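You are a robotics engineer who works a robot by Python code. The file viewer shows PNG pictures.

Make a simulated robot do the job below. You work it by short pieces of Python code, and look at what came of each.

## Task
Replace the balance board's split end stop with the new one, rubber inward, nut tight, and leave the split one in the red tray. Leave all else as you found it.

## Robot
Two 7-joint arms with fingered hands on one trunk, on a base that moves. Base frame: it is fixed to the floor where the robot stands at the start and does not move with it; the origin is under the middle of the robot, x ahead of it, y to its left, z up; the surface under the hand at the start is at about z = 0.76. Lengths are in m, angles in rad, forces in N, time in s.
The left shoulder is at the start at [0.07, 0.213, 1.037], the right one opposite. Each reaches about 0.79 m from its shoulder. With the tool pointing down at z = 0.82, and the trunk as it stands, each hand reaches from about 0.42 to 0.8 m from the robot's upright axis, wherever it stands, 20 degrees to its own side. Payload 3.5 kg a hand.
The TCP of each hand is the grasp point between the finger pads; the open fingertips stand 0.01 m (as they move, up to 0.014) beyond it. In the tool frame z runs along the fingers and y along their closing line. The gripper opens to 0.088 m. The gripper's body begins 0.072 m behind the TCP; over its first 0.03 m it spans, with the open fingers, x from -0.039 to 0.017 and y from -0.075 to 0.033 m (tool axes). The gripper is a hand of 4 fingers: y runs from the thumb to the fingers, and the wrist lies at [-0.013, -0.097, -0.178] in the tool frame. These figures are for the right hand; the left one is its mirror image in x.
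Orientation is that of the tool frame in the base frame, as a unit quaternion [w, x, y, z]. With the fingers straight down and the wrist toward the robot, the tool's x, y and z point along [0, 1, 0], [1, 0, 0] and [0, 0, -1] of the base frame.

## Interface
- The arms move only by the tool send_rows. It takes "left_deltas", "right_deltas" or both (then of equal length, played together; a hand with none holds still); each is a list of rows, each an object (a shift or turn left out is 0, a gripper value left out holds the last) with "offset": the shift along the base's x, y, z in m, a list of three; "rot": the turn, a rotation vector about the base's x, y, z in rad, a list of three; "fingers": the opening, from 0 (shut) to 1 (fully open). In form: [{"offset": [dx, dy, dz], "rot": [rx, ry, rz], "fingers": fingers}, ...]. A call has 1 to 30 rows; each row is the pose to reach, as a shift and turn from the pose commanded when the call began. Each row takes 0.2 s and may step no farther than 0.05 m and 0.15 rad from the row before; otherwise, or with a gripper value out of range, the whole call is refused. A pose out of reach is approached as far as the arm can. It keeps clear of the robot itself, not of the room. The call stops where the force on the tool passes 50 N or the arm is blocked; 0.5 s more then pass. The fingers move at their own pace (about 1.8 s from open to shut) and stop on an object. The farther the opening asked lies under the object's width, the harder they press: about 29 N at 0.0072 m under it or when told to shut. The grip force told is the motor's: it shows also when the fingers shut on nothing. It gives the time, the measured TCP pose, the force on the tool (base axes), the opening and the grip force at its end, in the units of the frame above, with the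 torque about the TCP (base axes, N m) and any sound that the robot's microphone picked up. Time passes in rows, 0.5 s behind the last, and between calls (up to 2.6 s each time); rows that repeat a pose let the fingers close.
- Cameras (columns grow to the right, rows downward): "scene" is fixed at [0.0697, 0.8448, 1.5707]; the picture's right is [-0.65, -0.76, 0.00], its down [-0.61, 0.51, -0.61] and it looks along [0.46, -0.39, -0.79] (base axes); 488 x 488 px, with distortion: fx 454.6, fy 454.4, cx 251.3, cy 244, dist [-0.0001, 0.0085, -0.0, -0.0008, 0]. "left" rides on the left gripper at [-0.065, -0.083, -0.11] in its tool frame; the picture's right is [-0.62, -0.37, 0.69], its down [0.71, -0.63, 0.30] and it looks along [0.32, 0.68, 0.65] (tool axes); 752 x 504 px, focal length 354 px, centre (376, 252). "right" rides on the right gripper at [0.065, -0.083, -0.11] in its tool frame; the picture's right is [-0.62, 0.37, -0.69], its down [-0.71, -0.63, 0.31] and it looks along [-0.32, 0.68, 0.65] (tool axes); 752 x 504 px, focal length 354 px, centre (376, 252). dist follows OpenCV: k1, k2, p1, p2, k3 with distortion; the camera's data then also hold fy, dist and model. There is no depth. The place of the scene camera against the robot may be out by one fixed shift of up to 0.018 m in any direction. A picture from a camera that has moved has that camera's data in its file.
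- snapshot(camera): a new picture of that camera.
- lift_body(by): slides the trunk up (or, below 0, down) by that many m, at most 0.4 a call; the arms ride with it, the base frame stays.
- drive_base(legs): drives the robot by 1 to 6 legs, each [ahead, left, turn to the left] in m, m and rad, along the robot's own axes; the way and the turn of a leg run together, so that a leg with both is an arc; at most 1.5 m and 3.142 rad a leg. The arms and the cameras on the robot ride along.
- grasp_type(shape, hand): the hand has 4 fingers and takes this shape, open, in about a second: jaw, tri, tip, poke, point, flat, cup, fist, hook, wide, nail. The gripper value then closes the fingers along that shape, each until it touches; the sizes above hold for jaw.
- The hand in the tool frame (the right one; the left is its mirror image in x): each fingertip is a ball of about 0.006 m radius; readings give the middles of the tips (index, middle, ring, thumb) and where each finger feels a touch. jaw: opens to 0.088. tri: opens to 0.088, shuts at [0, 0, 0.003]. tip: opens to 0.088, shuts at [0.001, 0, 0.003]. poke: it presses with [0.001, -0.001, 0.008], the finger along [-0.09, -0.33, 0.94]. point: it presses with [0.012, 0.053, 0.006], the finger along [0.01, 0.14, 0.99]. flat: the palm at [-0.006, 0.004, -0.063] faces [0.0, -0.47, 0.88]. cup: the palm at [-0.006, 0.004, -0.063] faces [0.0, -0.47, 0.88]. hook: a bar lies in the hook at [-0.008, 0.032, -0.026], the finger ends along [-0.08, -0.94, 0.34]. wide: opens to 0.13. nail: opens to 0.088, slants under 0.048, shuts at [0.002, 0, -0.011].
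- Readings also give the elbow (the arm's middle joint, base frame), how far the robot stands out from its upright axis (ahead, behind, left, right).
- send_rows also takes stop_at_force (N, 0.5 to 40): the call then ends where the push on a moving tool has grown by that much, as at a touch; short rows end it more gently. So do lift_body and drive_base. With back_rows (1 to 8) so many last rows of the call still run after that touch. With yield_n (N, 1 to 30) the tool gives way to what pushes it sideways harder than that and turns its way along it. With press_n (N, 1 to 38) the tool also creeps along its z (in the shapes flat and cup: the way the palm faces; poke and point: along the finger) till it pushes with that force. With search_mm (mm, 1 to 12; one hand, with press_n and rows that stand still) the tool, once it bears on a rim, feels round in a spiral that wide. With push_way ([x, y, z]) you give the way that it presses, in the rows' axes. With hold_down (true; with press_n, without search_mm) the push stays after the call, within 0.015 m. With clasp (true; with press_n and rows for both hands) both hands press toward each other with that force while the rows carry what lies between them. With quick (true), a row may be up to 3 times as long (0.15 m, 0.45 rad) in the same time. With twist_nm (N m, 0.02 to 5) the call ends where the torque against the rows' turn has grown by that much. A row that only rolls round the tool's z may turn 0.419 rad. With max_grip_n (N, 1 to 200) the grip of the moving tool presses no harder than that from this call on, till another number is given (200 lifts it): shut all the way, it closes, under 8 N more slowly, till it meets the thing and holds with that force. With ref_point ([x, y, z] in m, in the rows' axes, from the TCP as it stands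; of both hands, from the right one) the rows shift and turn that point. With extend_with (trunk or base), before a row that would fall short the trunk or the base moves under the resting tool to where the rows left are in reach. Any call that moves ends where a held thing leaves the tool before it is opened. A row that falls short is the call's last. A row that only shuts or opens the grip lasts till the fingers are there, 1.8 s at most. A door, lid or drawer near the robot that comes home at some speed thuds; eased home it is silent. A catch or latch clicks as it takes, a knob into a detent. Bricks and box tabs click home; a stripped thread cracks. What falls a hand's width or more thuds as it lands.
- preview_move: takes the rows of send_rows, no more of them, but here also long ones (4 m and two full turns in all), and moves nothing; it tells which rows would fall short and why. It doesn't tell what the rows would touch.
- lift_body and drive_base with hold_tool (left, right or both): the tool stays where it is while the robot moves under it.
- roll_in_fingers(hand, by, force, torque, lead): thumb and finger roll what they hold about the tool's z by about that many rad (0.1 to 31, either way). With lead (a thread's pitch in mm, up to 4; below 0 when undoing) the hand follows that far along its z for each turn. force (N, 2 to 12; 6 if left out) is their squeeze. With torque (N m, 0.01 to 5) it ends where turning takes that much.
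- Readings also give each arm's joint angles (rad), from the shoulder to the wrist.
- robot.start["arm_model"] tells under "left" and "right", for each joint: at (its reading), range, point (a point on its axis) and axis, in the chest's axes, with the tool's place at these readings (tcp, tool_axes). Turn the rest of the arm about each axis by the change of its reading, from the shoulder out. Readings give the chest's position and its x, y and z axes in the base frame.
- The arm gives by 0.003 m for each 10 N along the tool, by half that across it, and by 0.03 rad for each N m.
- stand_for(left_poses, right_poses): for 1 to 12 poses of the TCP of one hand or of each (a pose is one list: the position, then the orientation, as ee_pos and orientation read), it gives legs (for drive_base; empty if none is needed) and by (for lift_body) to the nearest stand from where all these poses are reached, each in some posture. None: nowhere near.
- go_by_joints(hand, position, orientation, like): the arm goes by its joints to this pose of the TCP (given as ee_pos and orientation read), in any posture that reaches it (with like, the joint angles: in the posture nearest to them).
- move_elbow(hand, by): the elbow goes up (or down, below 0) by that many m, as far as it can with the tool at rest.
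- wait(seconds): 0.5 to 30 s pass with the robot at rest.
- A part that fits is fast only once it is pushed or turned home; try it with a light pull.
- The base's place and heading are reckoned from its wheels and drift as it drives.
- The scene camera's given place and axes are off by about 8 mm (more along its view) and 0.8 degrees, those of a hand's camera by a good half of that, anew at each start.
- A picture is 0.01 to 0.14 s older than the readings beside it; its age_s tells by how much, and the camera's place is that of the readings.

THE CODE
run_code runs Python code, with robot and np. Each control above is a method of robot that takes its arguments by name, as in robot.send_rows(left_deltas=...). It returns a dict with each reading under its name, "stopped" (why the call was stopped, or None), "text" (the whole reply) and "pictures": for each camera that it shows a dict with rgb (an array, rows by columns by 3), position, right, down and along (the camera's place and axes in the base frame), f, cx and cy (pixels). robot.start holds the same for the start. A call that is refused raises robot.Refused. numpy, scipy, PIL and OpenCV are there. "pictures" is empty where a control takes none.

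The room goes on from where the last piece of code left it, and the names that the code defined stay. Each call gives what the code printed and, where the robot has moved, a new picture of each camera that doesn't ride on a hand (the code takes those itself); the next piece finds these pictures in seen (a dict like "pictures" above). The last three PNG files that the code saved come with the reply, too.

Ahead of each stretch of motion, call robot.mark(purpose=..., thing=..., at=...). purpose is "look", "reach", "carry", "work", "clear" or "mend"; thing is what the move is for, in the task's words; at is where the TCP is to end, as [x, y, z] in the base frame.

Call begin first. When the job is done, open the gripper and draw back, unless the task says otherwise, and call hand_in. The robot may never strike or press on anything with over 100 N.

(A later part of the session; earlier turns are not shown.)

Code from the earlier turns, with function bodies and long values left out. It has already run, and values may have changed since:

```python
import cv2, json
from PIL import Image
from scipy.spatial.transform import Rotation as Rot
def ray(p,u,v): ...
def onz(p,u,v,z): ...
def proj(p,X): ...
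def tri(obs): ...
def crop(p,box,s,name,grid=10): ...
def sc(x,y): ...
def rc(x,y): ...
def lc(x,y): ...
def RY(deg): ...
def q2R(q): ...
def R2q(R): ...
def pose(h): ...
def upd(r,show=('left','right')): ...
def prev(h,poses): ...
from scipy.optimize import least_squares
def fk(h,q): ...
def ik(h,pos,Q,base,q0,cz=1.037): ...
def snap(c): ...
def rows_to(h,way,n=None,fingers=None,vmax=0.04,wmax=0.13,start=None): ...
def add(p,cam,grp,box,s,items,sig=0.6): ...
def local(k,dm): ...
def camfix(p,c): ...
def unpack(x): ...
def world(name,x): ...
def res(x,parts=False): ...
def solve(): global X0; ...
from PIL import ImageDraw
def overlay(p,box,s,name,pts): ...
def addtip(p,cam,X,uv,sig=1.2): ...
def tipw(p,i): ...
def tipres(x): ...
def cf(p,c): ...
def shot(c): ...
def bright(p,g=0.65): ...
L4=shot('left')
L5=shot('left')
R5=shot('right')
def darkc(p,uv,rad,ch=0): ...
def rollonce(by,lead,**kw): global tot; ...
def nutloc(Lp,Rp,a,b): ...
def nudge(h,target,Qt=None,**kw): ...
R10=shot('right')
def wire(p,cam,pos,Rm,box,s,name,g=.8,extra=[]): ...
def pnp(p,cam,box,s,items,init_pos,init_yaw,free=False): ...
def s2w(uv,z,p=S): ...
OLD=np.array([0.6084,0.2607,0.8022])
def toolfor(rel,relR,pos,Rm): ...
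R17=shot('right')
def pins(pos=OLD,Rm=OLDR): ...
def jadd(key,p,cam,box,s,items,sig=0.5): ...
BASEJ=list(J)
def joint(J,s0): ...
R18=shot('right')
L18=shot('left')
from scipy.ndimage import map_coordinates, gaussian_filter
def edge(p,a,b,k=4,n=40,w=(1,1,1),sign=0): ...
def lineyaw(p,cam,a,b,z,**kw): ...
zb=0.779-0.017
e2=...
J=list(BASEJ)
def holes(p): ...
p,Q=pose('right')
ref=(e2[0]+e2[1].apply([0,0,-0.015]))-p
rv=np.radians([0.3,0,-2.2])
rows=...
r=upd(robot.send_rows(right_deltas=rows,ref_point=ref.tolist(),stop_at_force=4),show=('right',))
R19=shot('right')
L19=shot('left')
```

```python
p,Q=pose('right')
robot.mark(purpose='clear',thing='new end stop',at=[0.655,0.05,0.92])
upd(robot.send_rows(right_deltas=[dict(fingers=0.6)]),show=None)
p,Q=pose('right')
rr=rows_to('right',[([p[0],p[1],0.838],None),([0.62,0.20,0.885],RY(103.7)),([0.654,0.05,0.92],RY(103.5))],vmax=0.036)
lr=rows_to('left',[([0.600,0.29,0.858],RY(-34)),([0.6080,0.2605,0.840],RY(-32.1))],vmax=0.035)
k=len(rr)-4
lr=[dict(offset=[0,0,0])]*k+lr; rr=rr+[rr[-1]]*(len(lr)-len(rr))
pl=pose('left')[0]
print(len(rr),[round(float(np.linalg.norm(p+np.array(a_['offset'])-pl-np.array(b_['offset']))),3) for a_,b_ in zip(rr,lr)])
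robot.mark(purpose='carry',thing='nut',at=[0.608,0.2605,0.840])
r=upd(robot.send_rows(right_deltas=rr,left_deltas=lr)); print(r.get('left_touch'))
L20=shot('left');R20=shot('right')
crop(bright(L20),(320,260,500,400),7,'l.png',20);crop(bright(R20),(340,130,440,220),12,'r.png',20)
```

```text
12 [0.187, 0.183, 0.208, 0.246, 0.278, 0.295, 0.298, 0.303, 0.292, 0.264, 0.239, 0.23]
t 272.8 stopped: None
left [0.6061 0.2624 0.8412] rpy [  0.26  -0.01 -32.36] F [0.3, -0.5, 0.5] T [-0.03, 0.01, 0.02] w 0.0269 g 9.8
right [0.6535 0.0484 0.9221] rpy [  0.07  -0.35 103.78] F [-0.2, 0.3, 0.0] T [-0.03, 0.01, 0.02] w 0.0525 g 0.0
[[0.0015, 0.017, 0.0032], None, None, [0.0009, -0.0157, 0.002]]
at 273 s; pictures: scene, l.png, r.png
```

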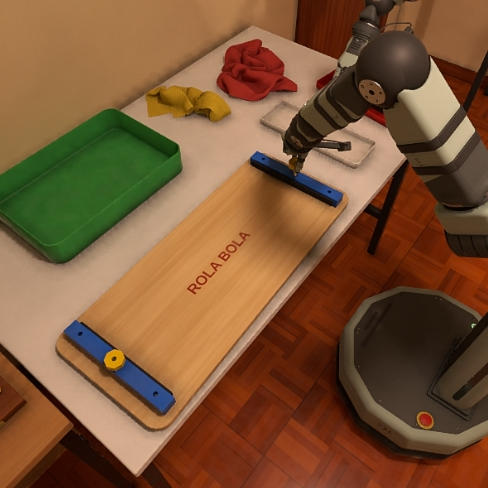

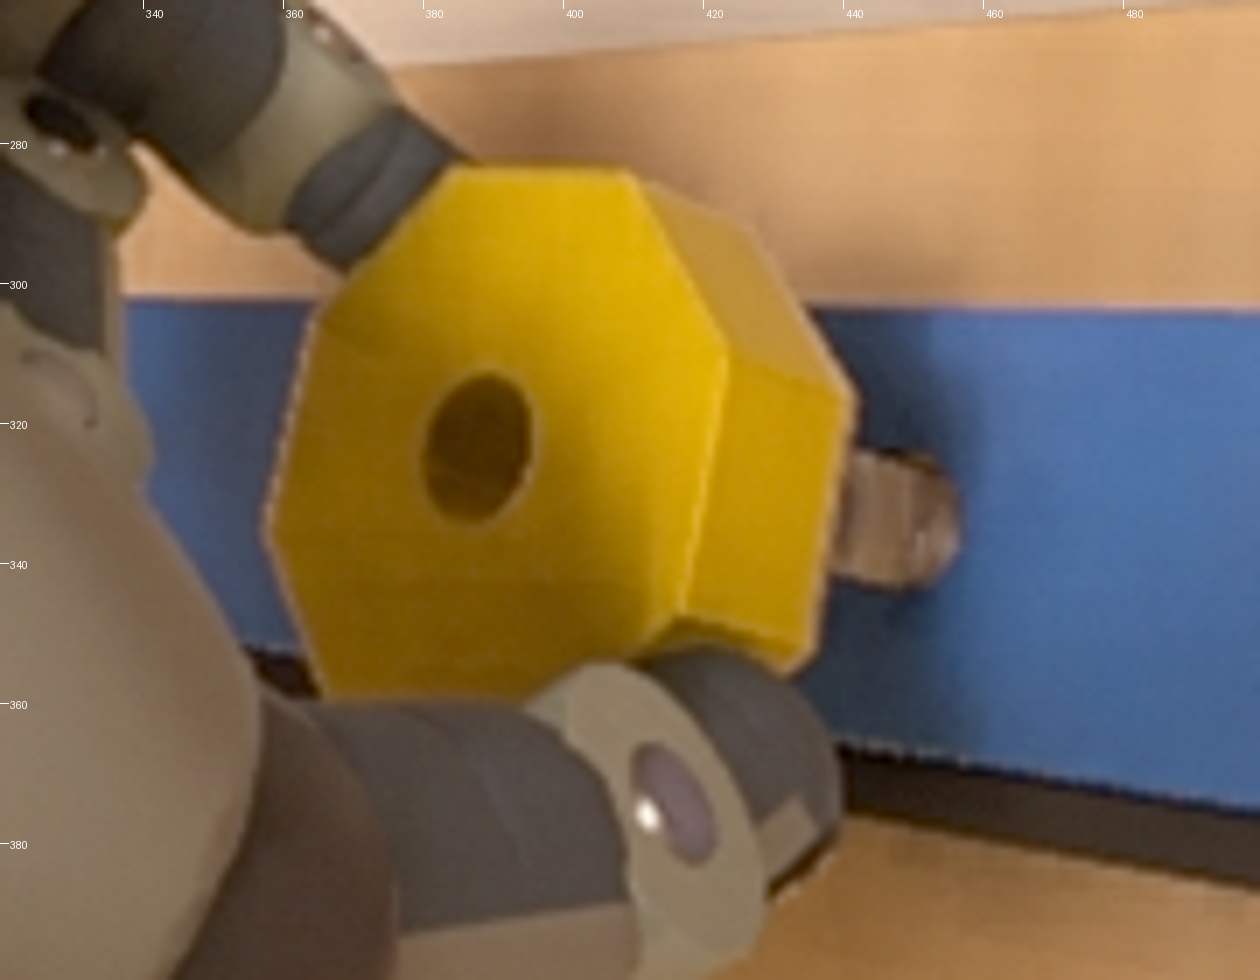

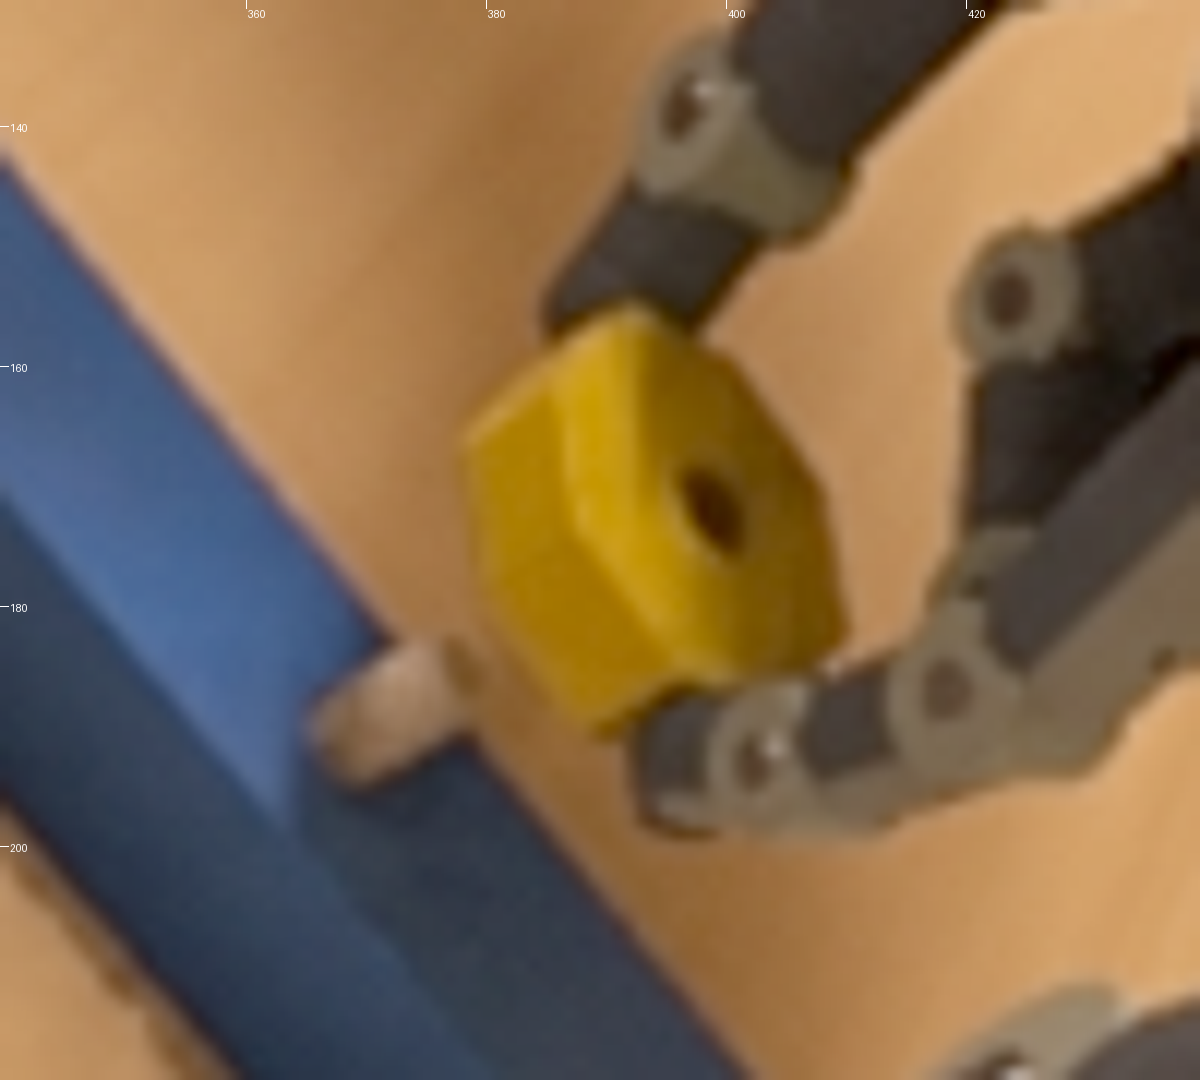

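```python
def fitnut(Lp,Rp,lbox,ls,ltop,lbot,lhole,rbox,rs,rhole,rtop=(),init=None):
    ql=cf(Lp,'left');qr=cf(Rp,'right')
    uvl=lambda a:np.array(lbox)+np.array(a)/ls; uvr=lambda a:np.array(rbox)+np.array(a)/rs
    c0,_=tri([(ql,*uvl(lhole)),(qr,*uvr(rhole))])
    v=onz(ql,*uvl(ltop[0]),c0[2])-c0; a0=np.arctan2(v[1],v[0])
    def idx(q,uv,z): v=onz(q,*uv,z)-c0; return int(np.round((np.arctan2(v[1],v[0])-a0)/(np.pi/4)))
    it=[(ql,uvl(a),idx(ql,uvl(a),c0[2]),0) for a in ltop]+[(ql,uvl(a),idx(ql,uvl(a),c0[2]-.012),1) for a in lbot]+[(qr,uvr(a),idx(qr,uvr(a),c0[2]),0) for a in rtop]
    def f(x):
        Rm=Rot.from_euler('zxy',[x[3],x[4],x[5]]); out=[]
        for q,uv,k,bt in it:
            X=x[:3]+Rm.apply([x[6]*np.cos(k*np.pi/4),x[6]*np.sin(k*np.pi/4),-x[7]*bt]); out.append(proj(q,X)-uv+(x[8:10] if q is qr else 0))
        out+= [proj(ql,x[:3])-uvl(lhole),proj(qr,x[:3])-uvr(rhole)+x[8:10]]
        return np.r_[np.ravel(out),x[8:10]*.3,(x[6]-.018)/.0005]
    so=least_squares(f,np.r_[c0,a0,0,0,.018,.012,0,0],x_scale=1e-3); x=so.x
    Rm=Rot.from_euler('zxy',x[3:6]); print('nut top',x[:3],'tri',c0,'tilt x,y',np.degrees(x[4:6]).round(2),'R,T',x[6:8],'rms',so.fun.std().round(2),'axis',Rm.apply([0,0,1]))
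    return c0,Rm
nt,nR=fitnut(L20,R20,(320,260),7,[(452,168),(630,172),(727,355),(679,612),(267,528),(314,322)],[(742,221),(853,392),(809,650)],(479,447),(340,130),12,(713,510),[(630,310),(552,372),(575,530),(690,668),(845,645),(822,490),(730,360)])
print('ref on stud:'); fitnut(L5,R5,(280,200),4,[(440,340),(540,343),(600,436),(583,585),(334,545),(355,420)],[(665,452),(655,605)],(457,500),(310,110),7,(497,506))
sb,er=tri([(cf(L20,'left'),320+912/7,260+524/7),(cf(R20,'right'),340+342/12,130+745/12)]); print('stud base',sb,er)
print('stud top by right', onz(cf(R20,'right'),340+455/12,130+680/12,sb[2]+.013))
print('nut bottom',nt+nR.apply([0,0,-.016]))
```

```text
nut top [0.6085 0.2624 0.8435] tri [0.6089 0.2624 0.8435] tilt x,y [1.05 1.36] R,T [0.018  0.0112] rms 0.45 axis [ 0.0237 -0.0184  0.9995]
ref on stud:
nut top [0.6083 0.259  0.8194] tri [0.6081 0.2595 0.8201] tilt x,y [-0.37 -0.65] R,T [0.0179 0.0112] rms 0.78 axis [-0.0113  0.0065  0.9999]
stud base [0.6092 0.2603 0.7997] [array([-0.8,  0.1]), array([-0.4, -0.1])]
stud top by right [0.6098 0.2624 0.8127]
nut bottom [0.6085 0.2627 0.8275]
at 273 s; pictures: none, as the robot has not moved
```

```python
def axis_xy(obs):
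    A=[];b=[]
    for q,u,v in obs:
        o_,d_=ray(q,u,v); n_=np.array([-d_[1],d_[0]]); n_/=np.linalg.norm(n_); A.append(n_); b.append(n_@o_[:2])
    return np.linalg.solve(np.array(A),np.array(b))
ql,qr=cf(L20,'left'),cf(R20,'right')
sx=axis_xy([(ql,320+890/7,260+521/7),(qr,340+399/12,130+710/12)])
nx=axis_xy([(ql,320+479/7,260+447/7),(qr,340+713/12,130+510/12)])
print(sx,nx,sx-nx)
def lines(p,q,box,s,name,xy,col):
    im=Image.open(name); d=ImageDraw.Draw(im)
    a_=[(proj(q,[xy[0],xy[1],z])-box)*s for z in (.80,.845)]
    d.line([*a_[0],*a_[1]],fill=col); im.save(name)
for p_,q_,bx,s_,nm in ((L20,ql,(320,260),7,'l.png'),(R20,qr,(340,130),12,'r.png')):
    lines(p_,q_,np.array(bx),s_,nm,sx,'red'); lines(p_,q_,np.array(bx),s_,nm,nx,'lime')
```

```text
[0.6095 0.2604] [0.609  0.2624] [ 0.0005 -0.0019]
at 273 s; pictures: l.png, r.png
```

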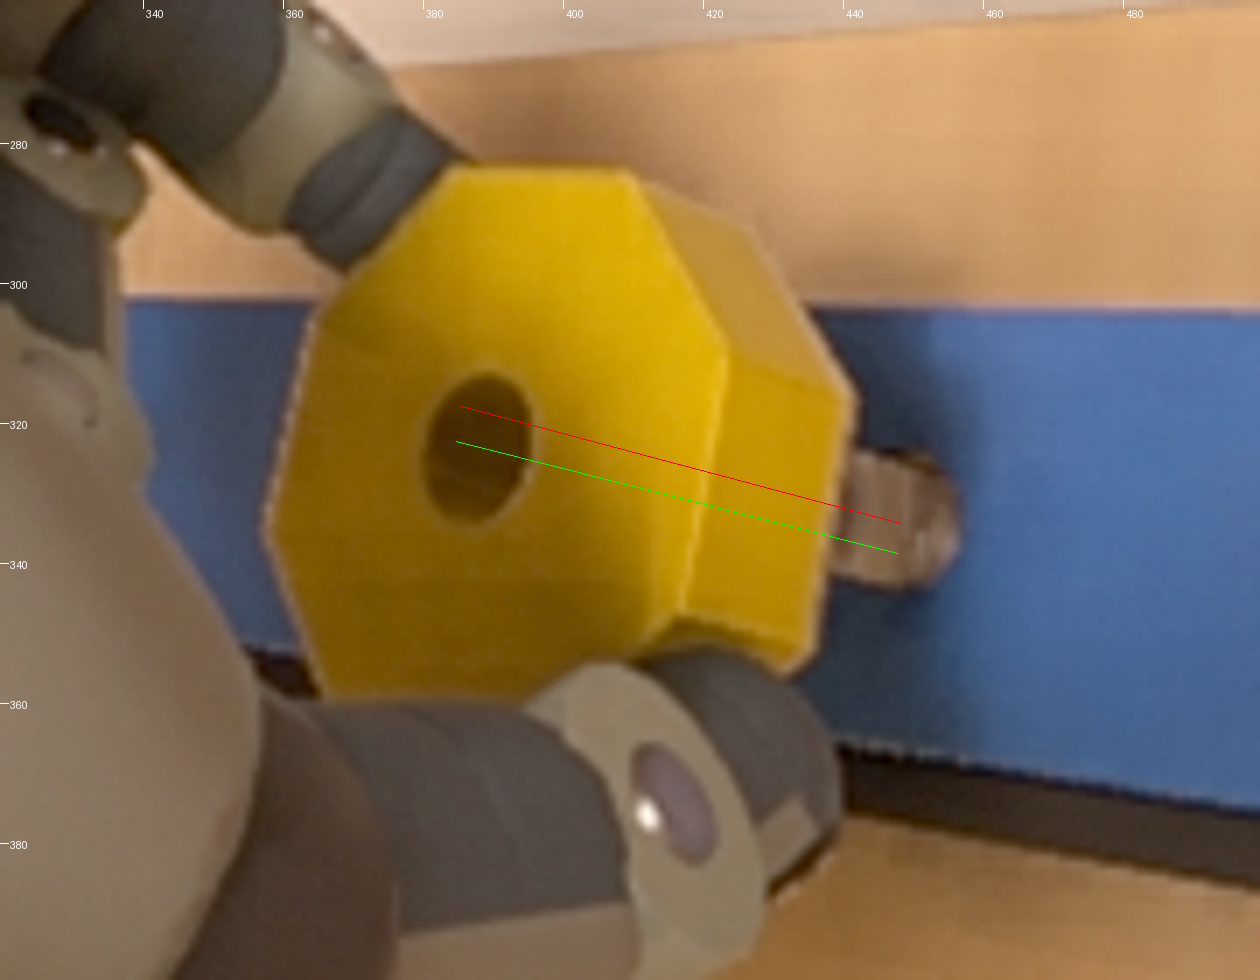

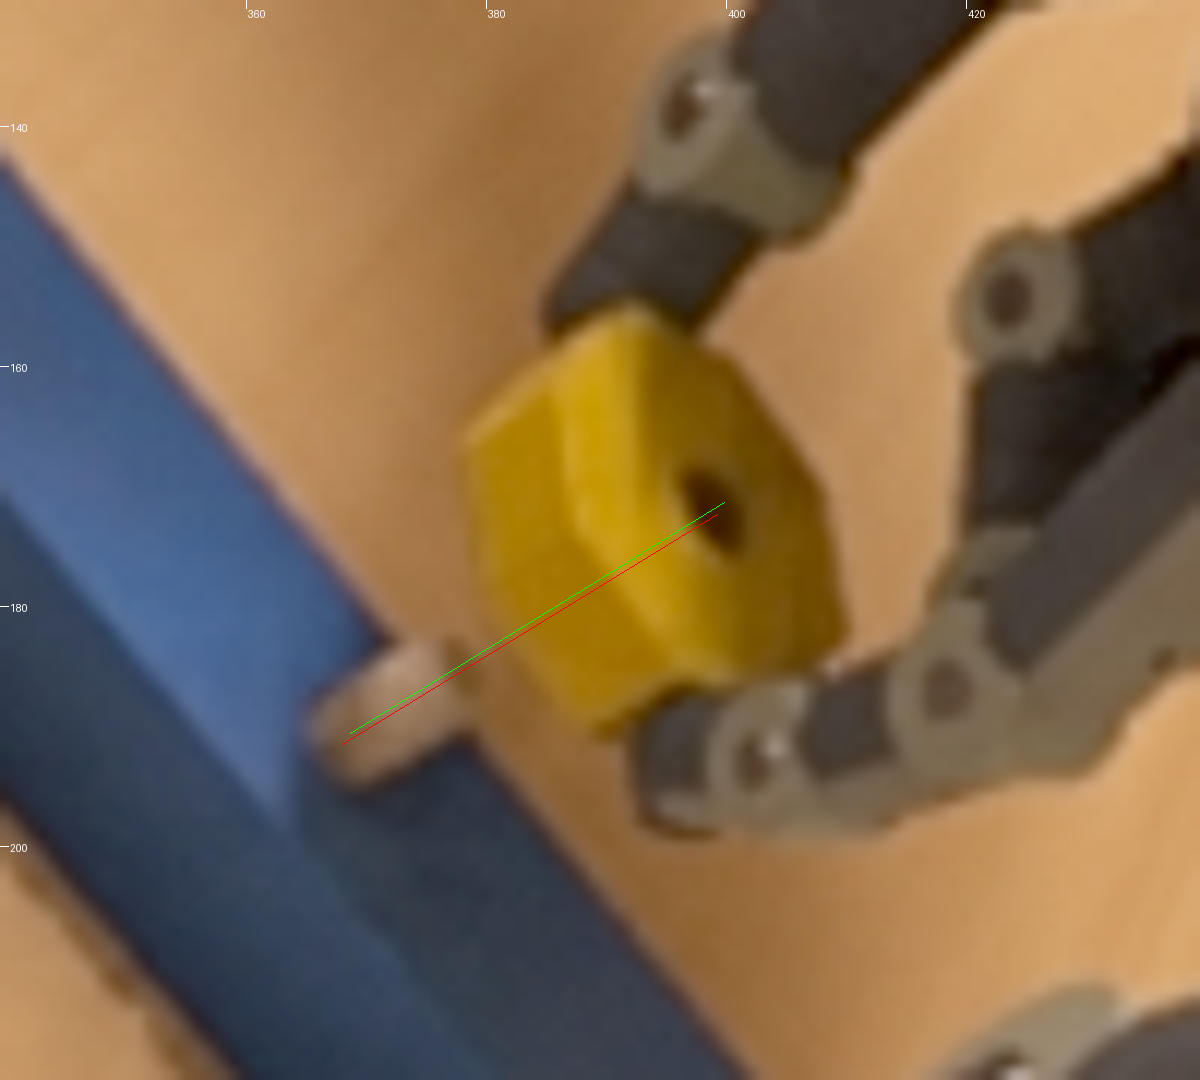

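```python
p,Q=pose('left'); rv=np.radians([-0.9,-1.2,0]); dxy=np.array([0.0005,-0.0019,0])
robot.mark(purpose='carry',thing='nut',at=[0.607,0.2605,0.8215])
rows=[dict(offset=(dxy+[0,0,-z]).tolist(),rot=rv.tolist()) for z in (.003,.007,.010,.012,.014,.016,.018,.020,.022,.024)]
r=upd(robot.send_rows(left_deltas=rows,ref_point=[0,0,0.0025],stop_at_force=3),show=('left',)); print(r.get('left_touch'))
L21=shot('left');R21=shot('right')
crop(bright(L21),(320,260,500,400),7,'l.png',20);crop(bright(R21),(340,130,440,220),12,'r.png',20)
```

```text
t 275.4 stopped: stopped in row 10 (left hand): the force on the tool changed by as much as was asked; the commanded pose now lies on the row's line, as far along as the tool got
left [0.6065 0.2607 0.8206] rpy [  0.15  -1.39 -32.2 ] F [0.8, 0.5, -0.2] T [0.0, -0.02, 0.0] w 0.0264 g 9.8
[[0.0005, 0.0169, 0.0029], None, None, [0.0012, -0.0156, 0.0024]]
at 275 s; pictures: scene, l.png, r.png
```

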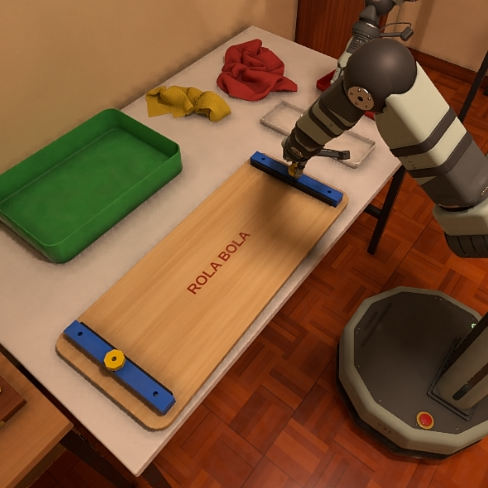

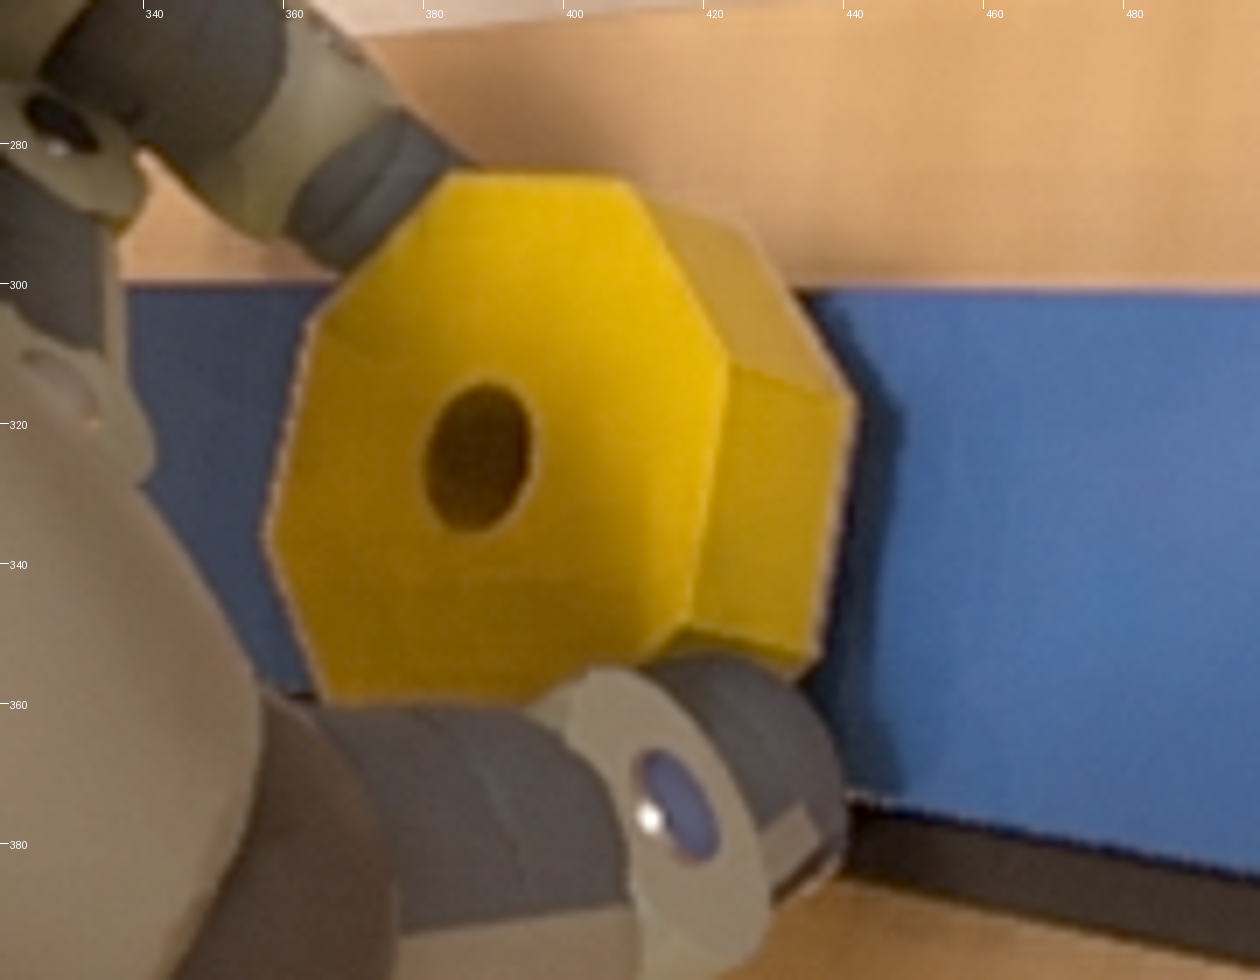

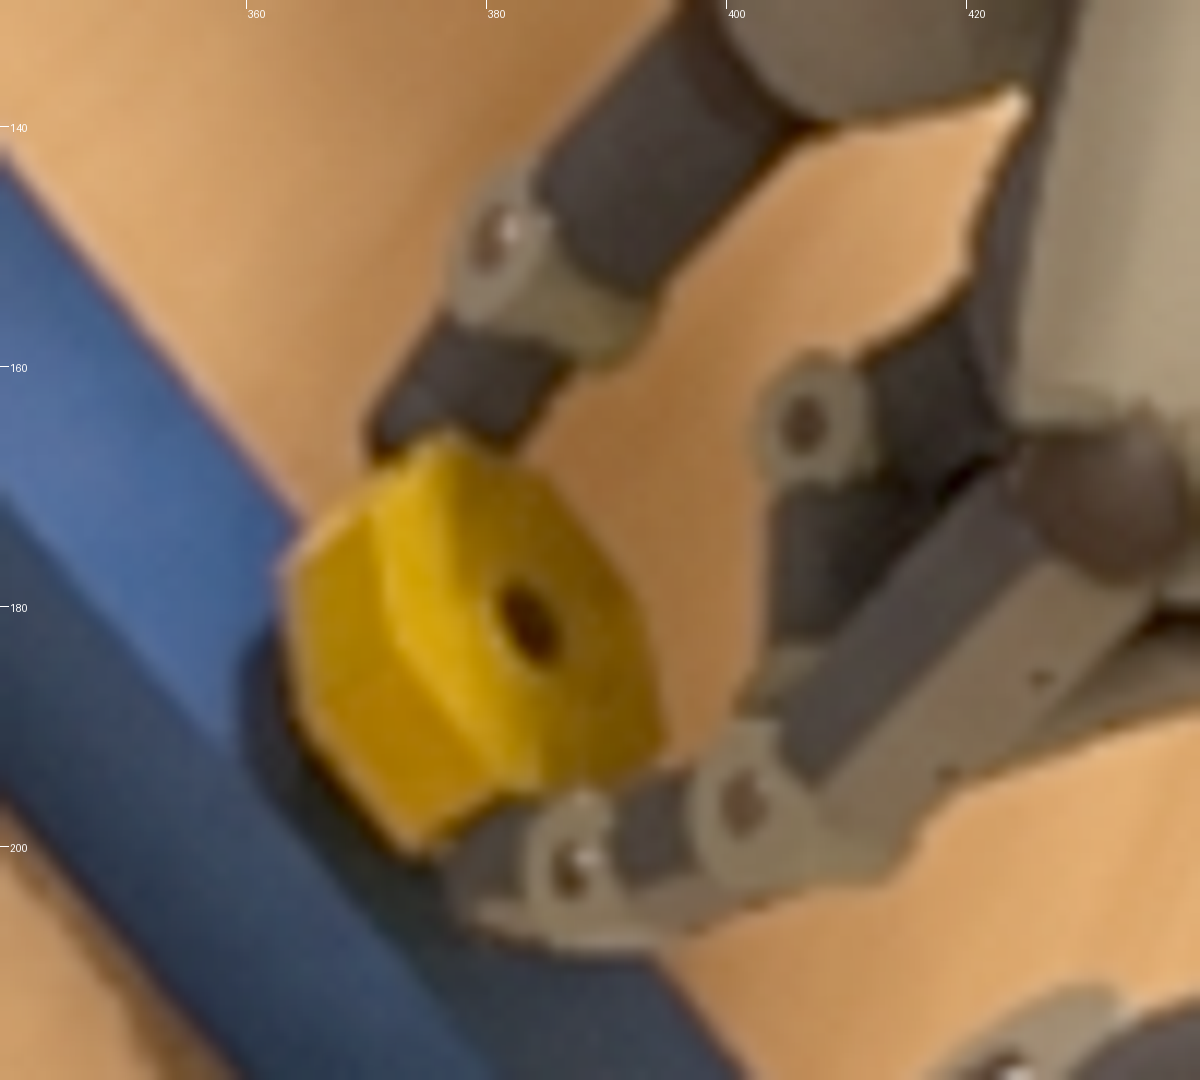

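```python
robot.mark(purpose='work',thing='nut',at=[0.6075,0.2605,0.8155])
tot=0
def screw(by,**kw):
    global tot
    r=upd(robot.roll_in_fingers(hand='left',by=by,**kw),show=('left',))
    tot+=r['fingers rolled']
    print({k:r[k] for k in r.keys() if k not in robot.start},'total',tot)
    Lp=shot('left');Rp=shot('right')
    crop(bright(Lp),(320,260,500,400),7,'l.png',20);crop(bright(Rp),(340,130,440,220),12,'r.png',20)
    return r,Lp,Rp
r,L22,R22=screw(31,lead=1.25,force=8,torque=0.15)
```

```text
t 334.7 stopped: None
left [0.6089 0.2597 0.8174] rpy [  0.15  -1.39 -32.2 ] F [0.3, -0.1, -0.5] T [0.01, 0.01, 0.0] w 0.0248 g 0.1
{'fingers rolled': 17.75, 'strokes': 30} total 17.75
at 335 s; pictures: scene, l.png, r.png
```

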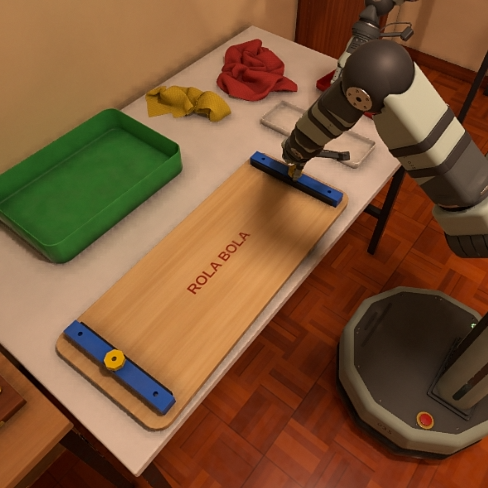

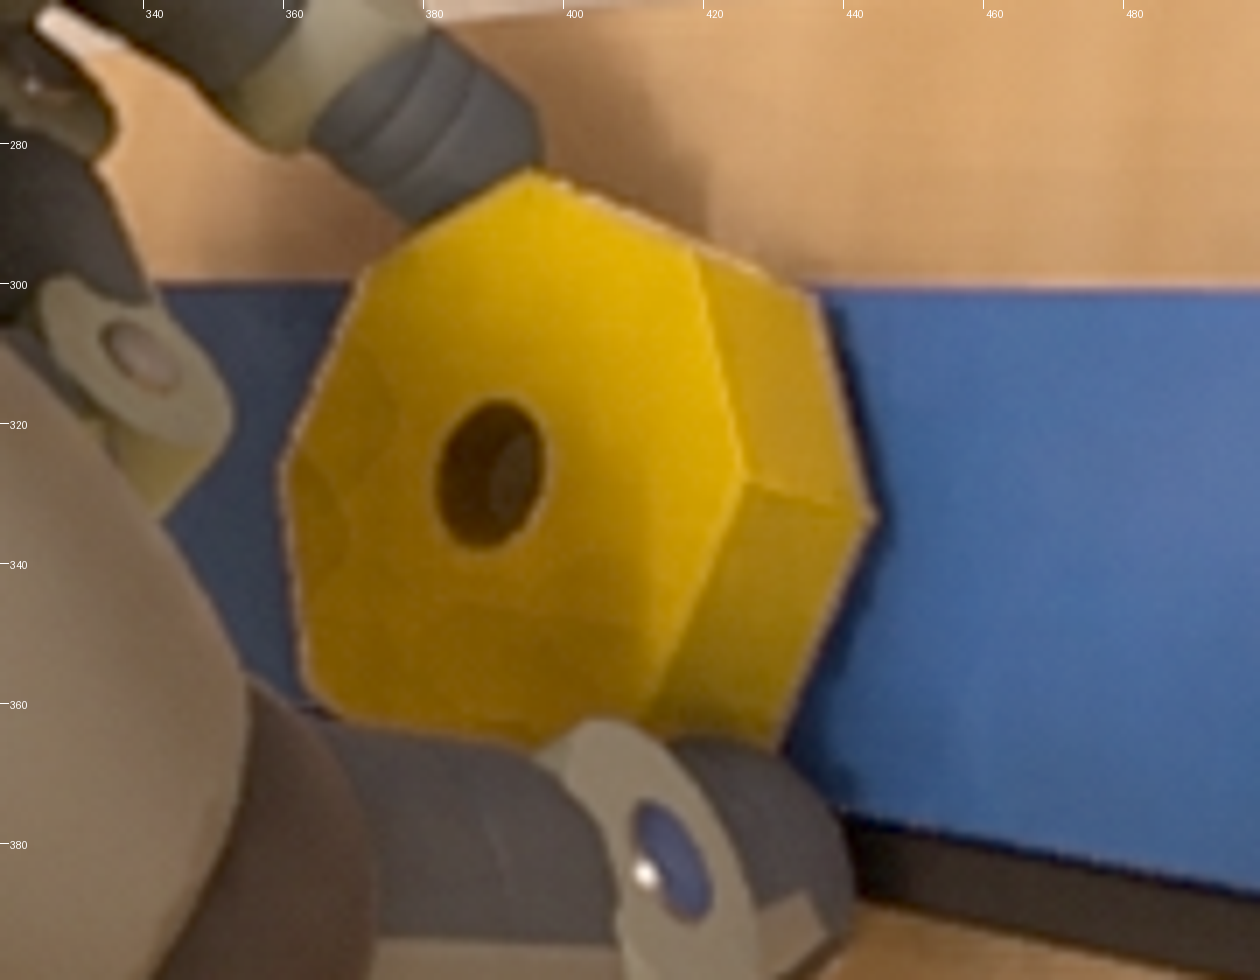

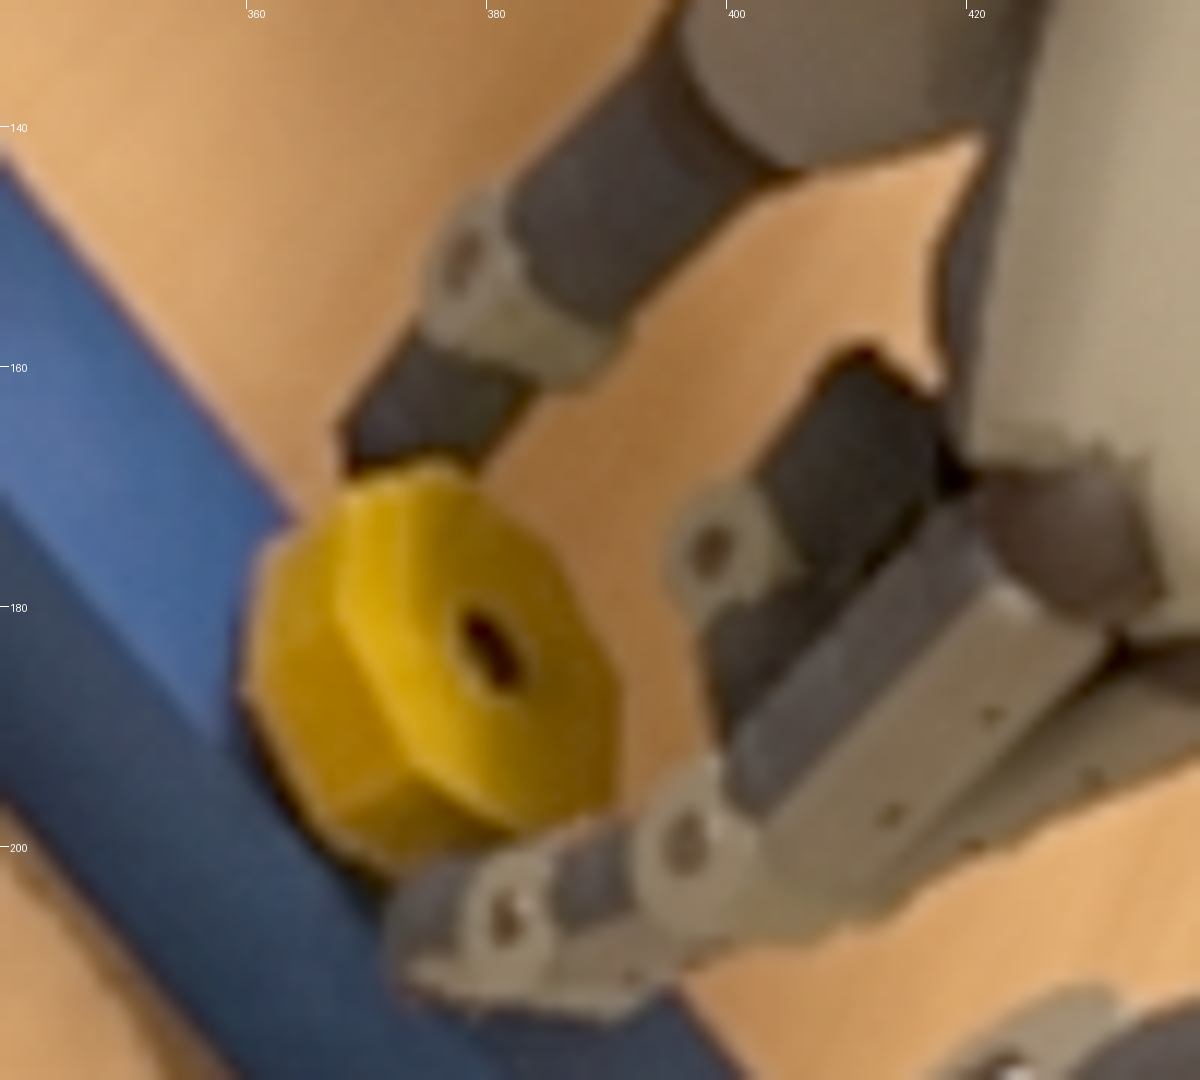

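```python
r,L23,R23=screw(14,lead=1.25,force=8,torque=0.15)
```

```text
t 366.1 stopped: the twist at the wrist rose to the torque asked for
left [0.6071 0.261  0.8177] rpy [  0.86  -1.28 -61.63] F [0.7, 0.2, 0.5] T [0.0, 0.05, -0.01] w 0.0394 g 0.0
{'left_mean force': [0.27, 0.21, 0.06], 'right_mean force': [-0.2, 0.27, -0.02], 'fingers rolled': 3.072, 'strokes': 8} total 20.822
at 366 s; pictures: scene, l.png, r.png
```

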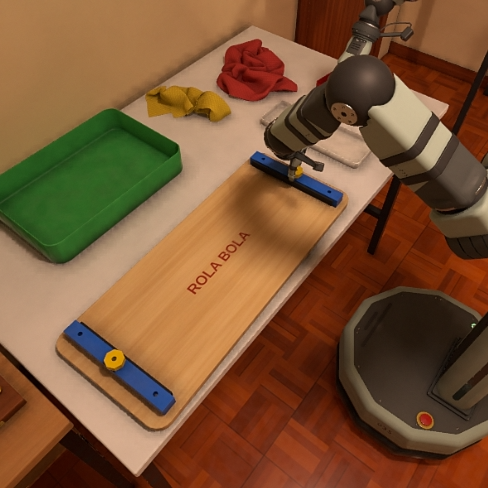

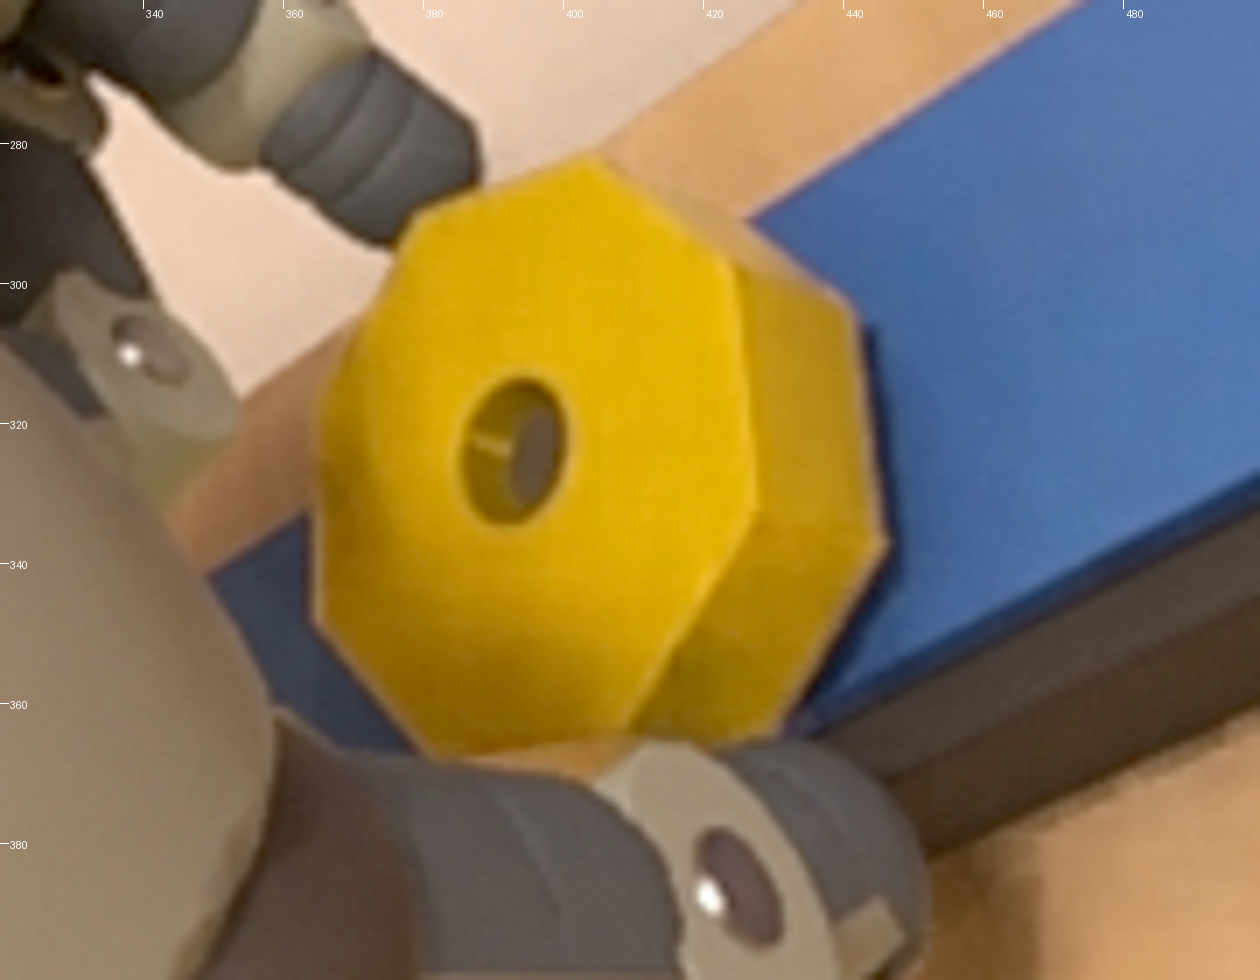

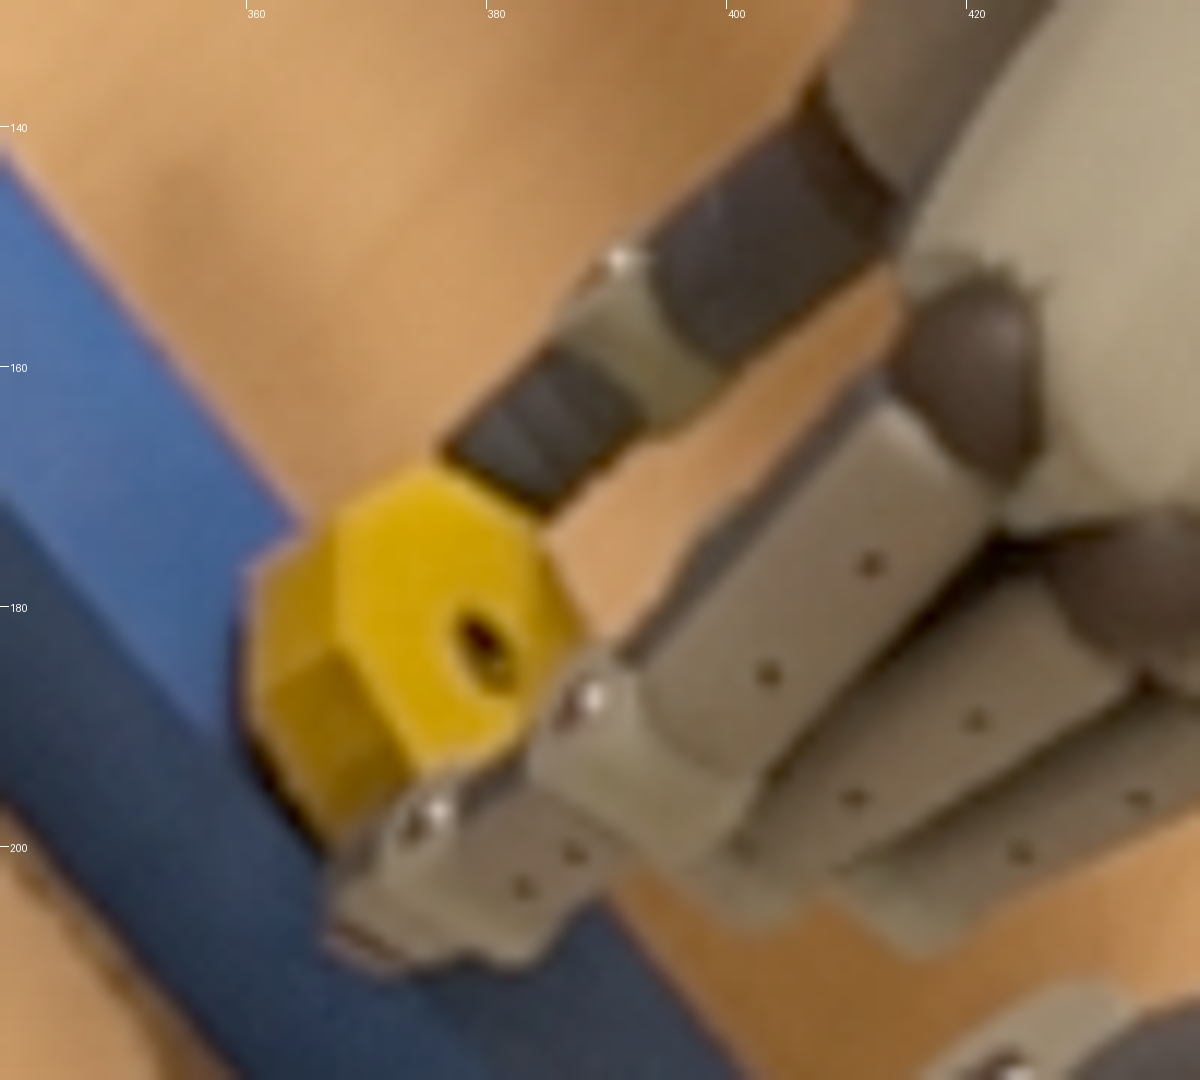

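```python
def holecrop(p,c,s=16):
    a=Image.fromarray(bright(p,.6)['rgb']).transform((30*s,34*s),Image.EXTENT,(c[0]-15,c[1]-17,c[0]+15,c[1]+17),Image.BICUBIC); return a
ims=[holecrop(L4,(394.2,325.6)),holecrop(L5,(394.2,324.9)),holecrop(L23,(320+513/7,260+451/7))]
Wd=Image.new('RGB',(480*3,544)); [Wd.paste(a_,(480*i,0)) for i,a_ in enumerate(ims)]; Wd.save('l.png')
def nutang(p,box,s,pts,hole,z=.818):
    q=cf(p,'left'); c=onz(q,box[0]+hole[0]/s,box[1]+hole[1]/s,z); an=[]
    for x_,y_ in pts:
        v=onz(q,box[0]+x_/s,box[1]+y_/s,z)-c; an.append(np.arctan2(v[1],v[0]))
    return np.degrees(np.angle(np.exp(8j*np.array(an)).mean())/8)
print(nutang(L4,(280,200),4,[(440,340),(543,345),(602,450),(582,595),(333,548),(356,425)],(457,503)))
print(nutang(L22,(320,260),7,[(530,172),(692,252),(745,482),(365,270),(283,472),(305,685)],(490,474)))
print(nutang(L23,(320,260),7,[(590,157),(733,265),(755,510),(415,215),(320,400),(315,620)],(513,451)))
```

```text
14.233360892916325
16.728165805910947
22.40758123806959
at 366 s; pictures: l.png
```

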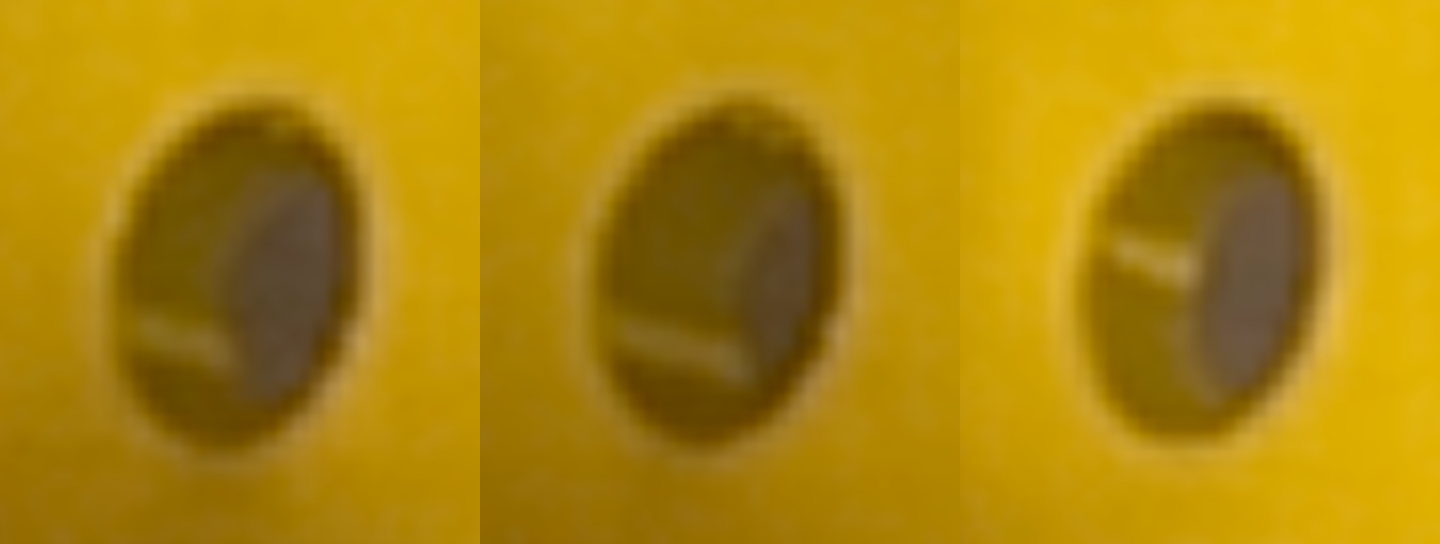

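```python
r,L24,R24=screw(3.0,lead=1.25,force=12,torque=0.4)
print([l for l in r['text'].split('\n') if 'sound' in l or 'hear' in l])
```

```text
t 399.1 stopped: None
left [0.6079 0.2596 0.8201] rpy [   1.17    0.01 -113.32] F [0.8, -0.6, -0.5] T [-0.01, 0.02, 0.01] w 0.0383 g 0.0
{'left_mean force': [-0.09, -0.02, 0.04], 'right_mean force': [-0.08, 0.29, -0.07], 'fingers rolled': 2.985, 'strokes': 8} total 23.807
[]
at 399 s; pictures: scene, l.png, r.png
```

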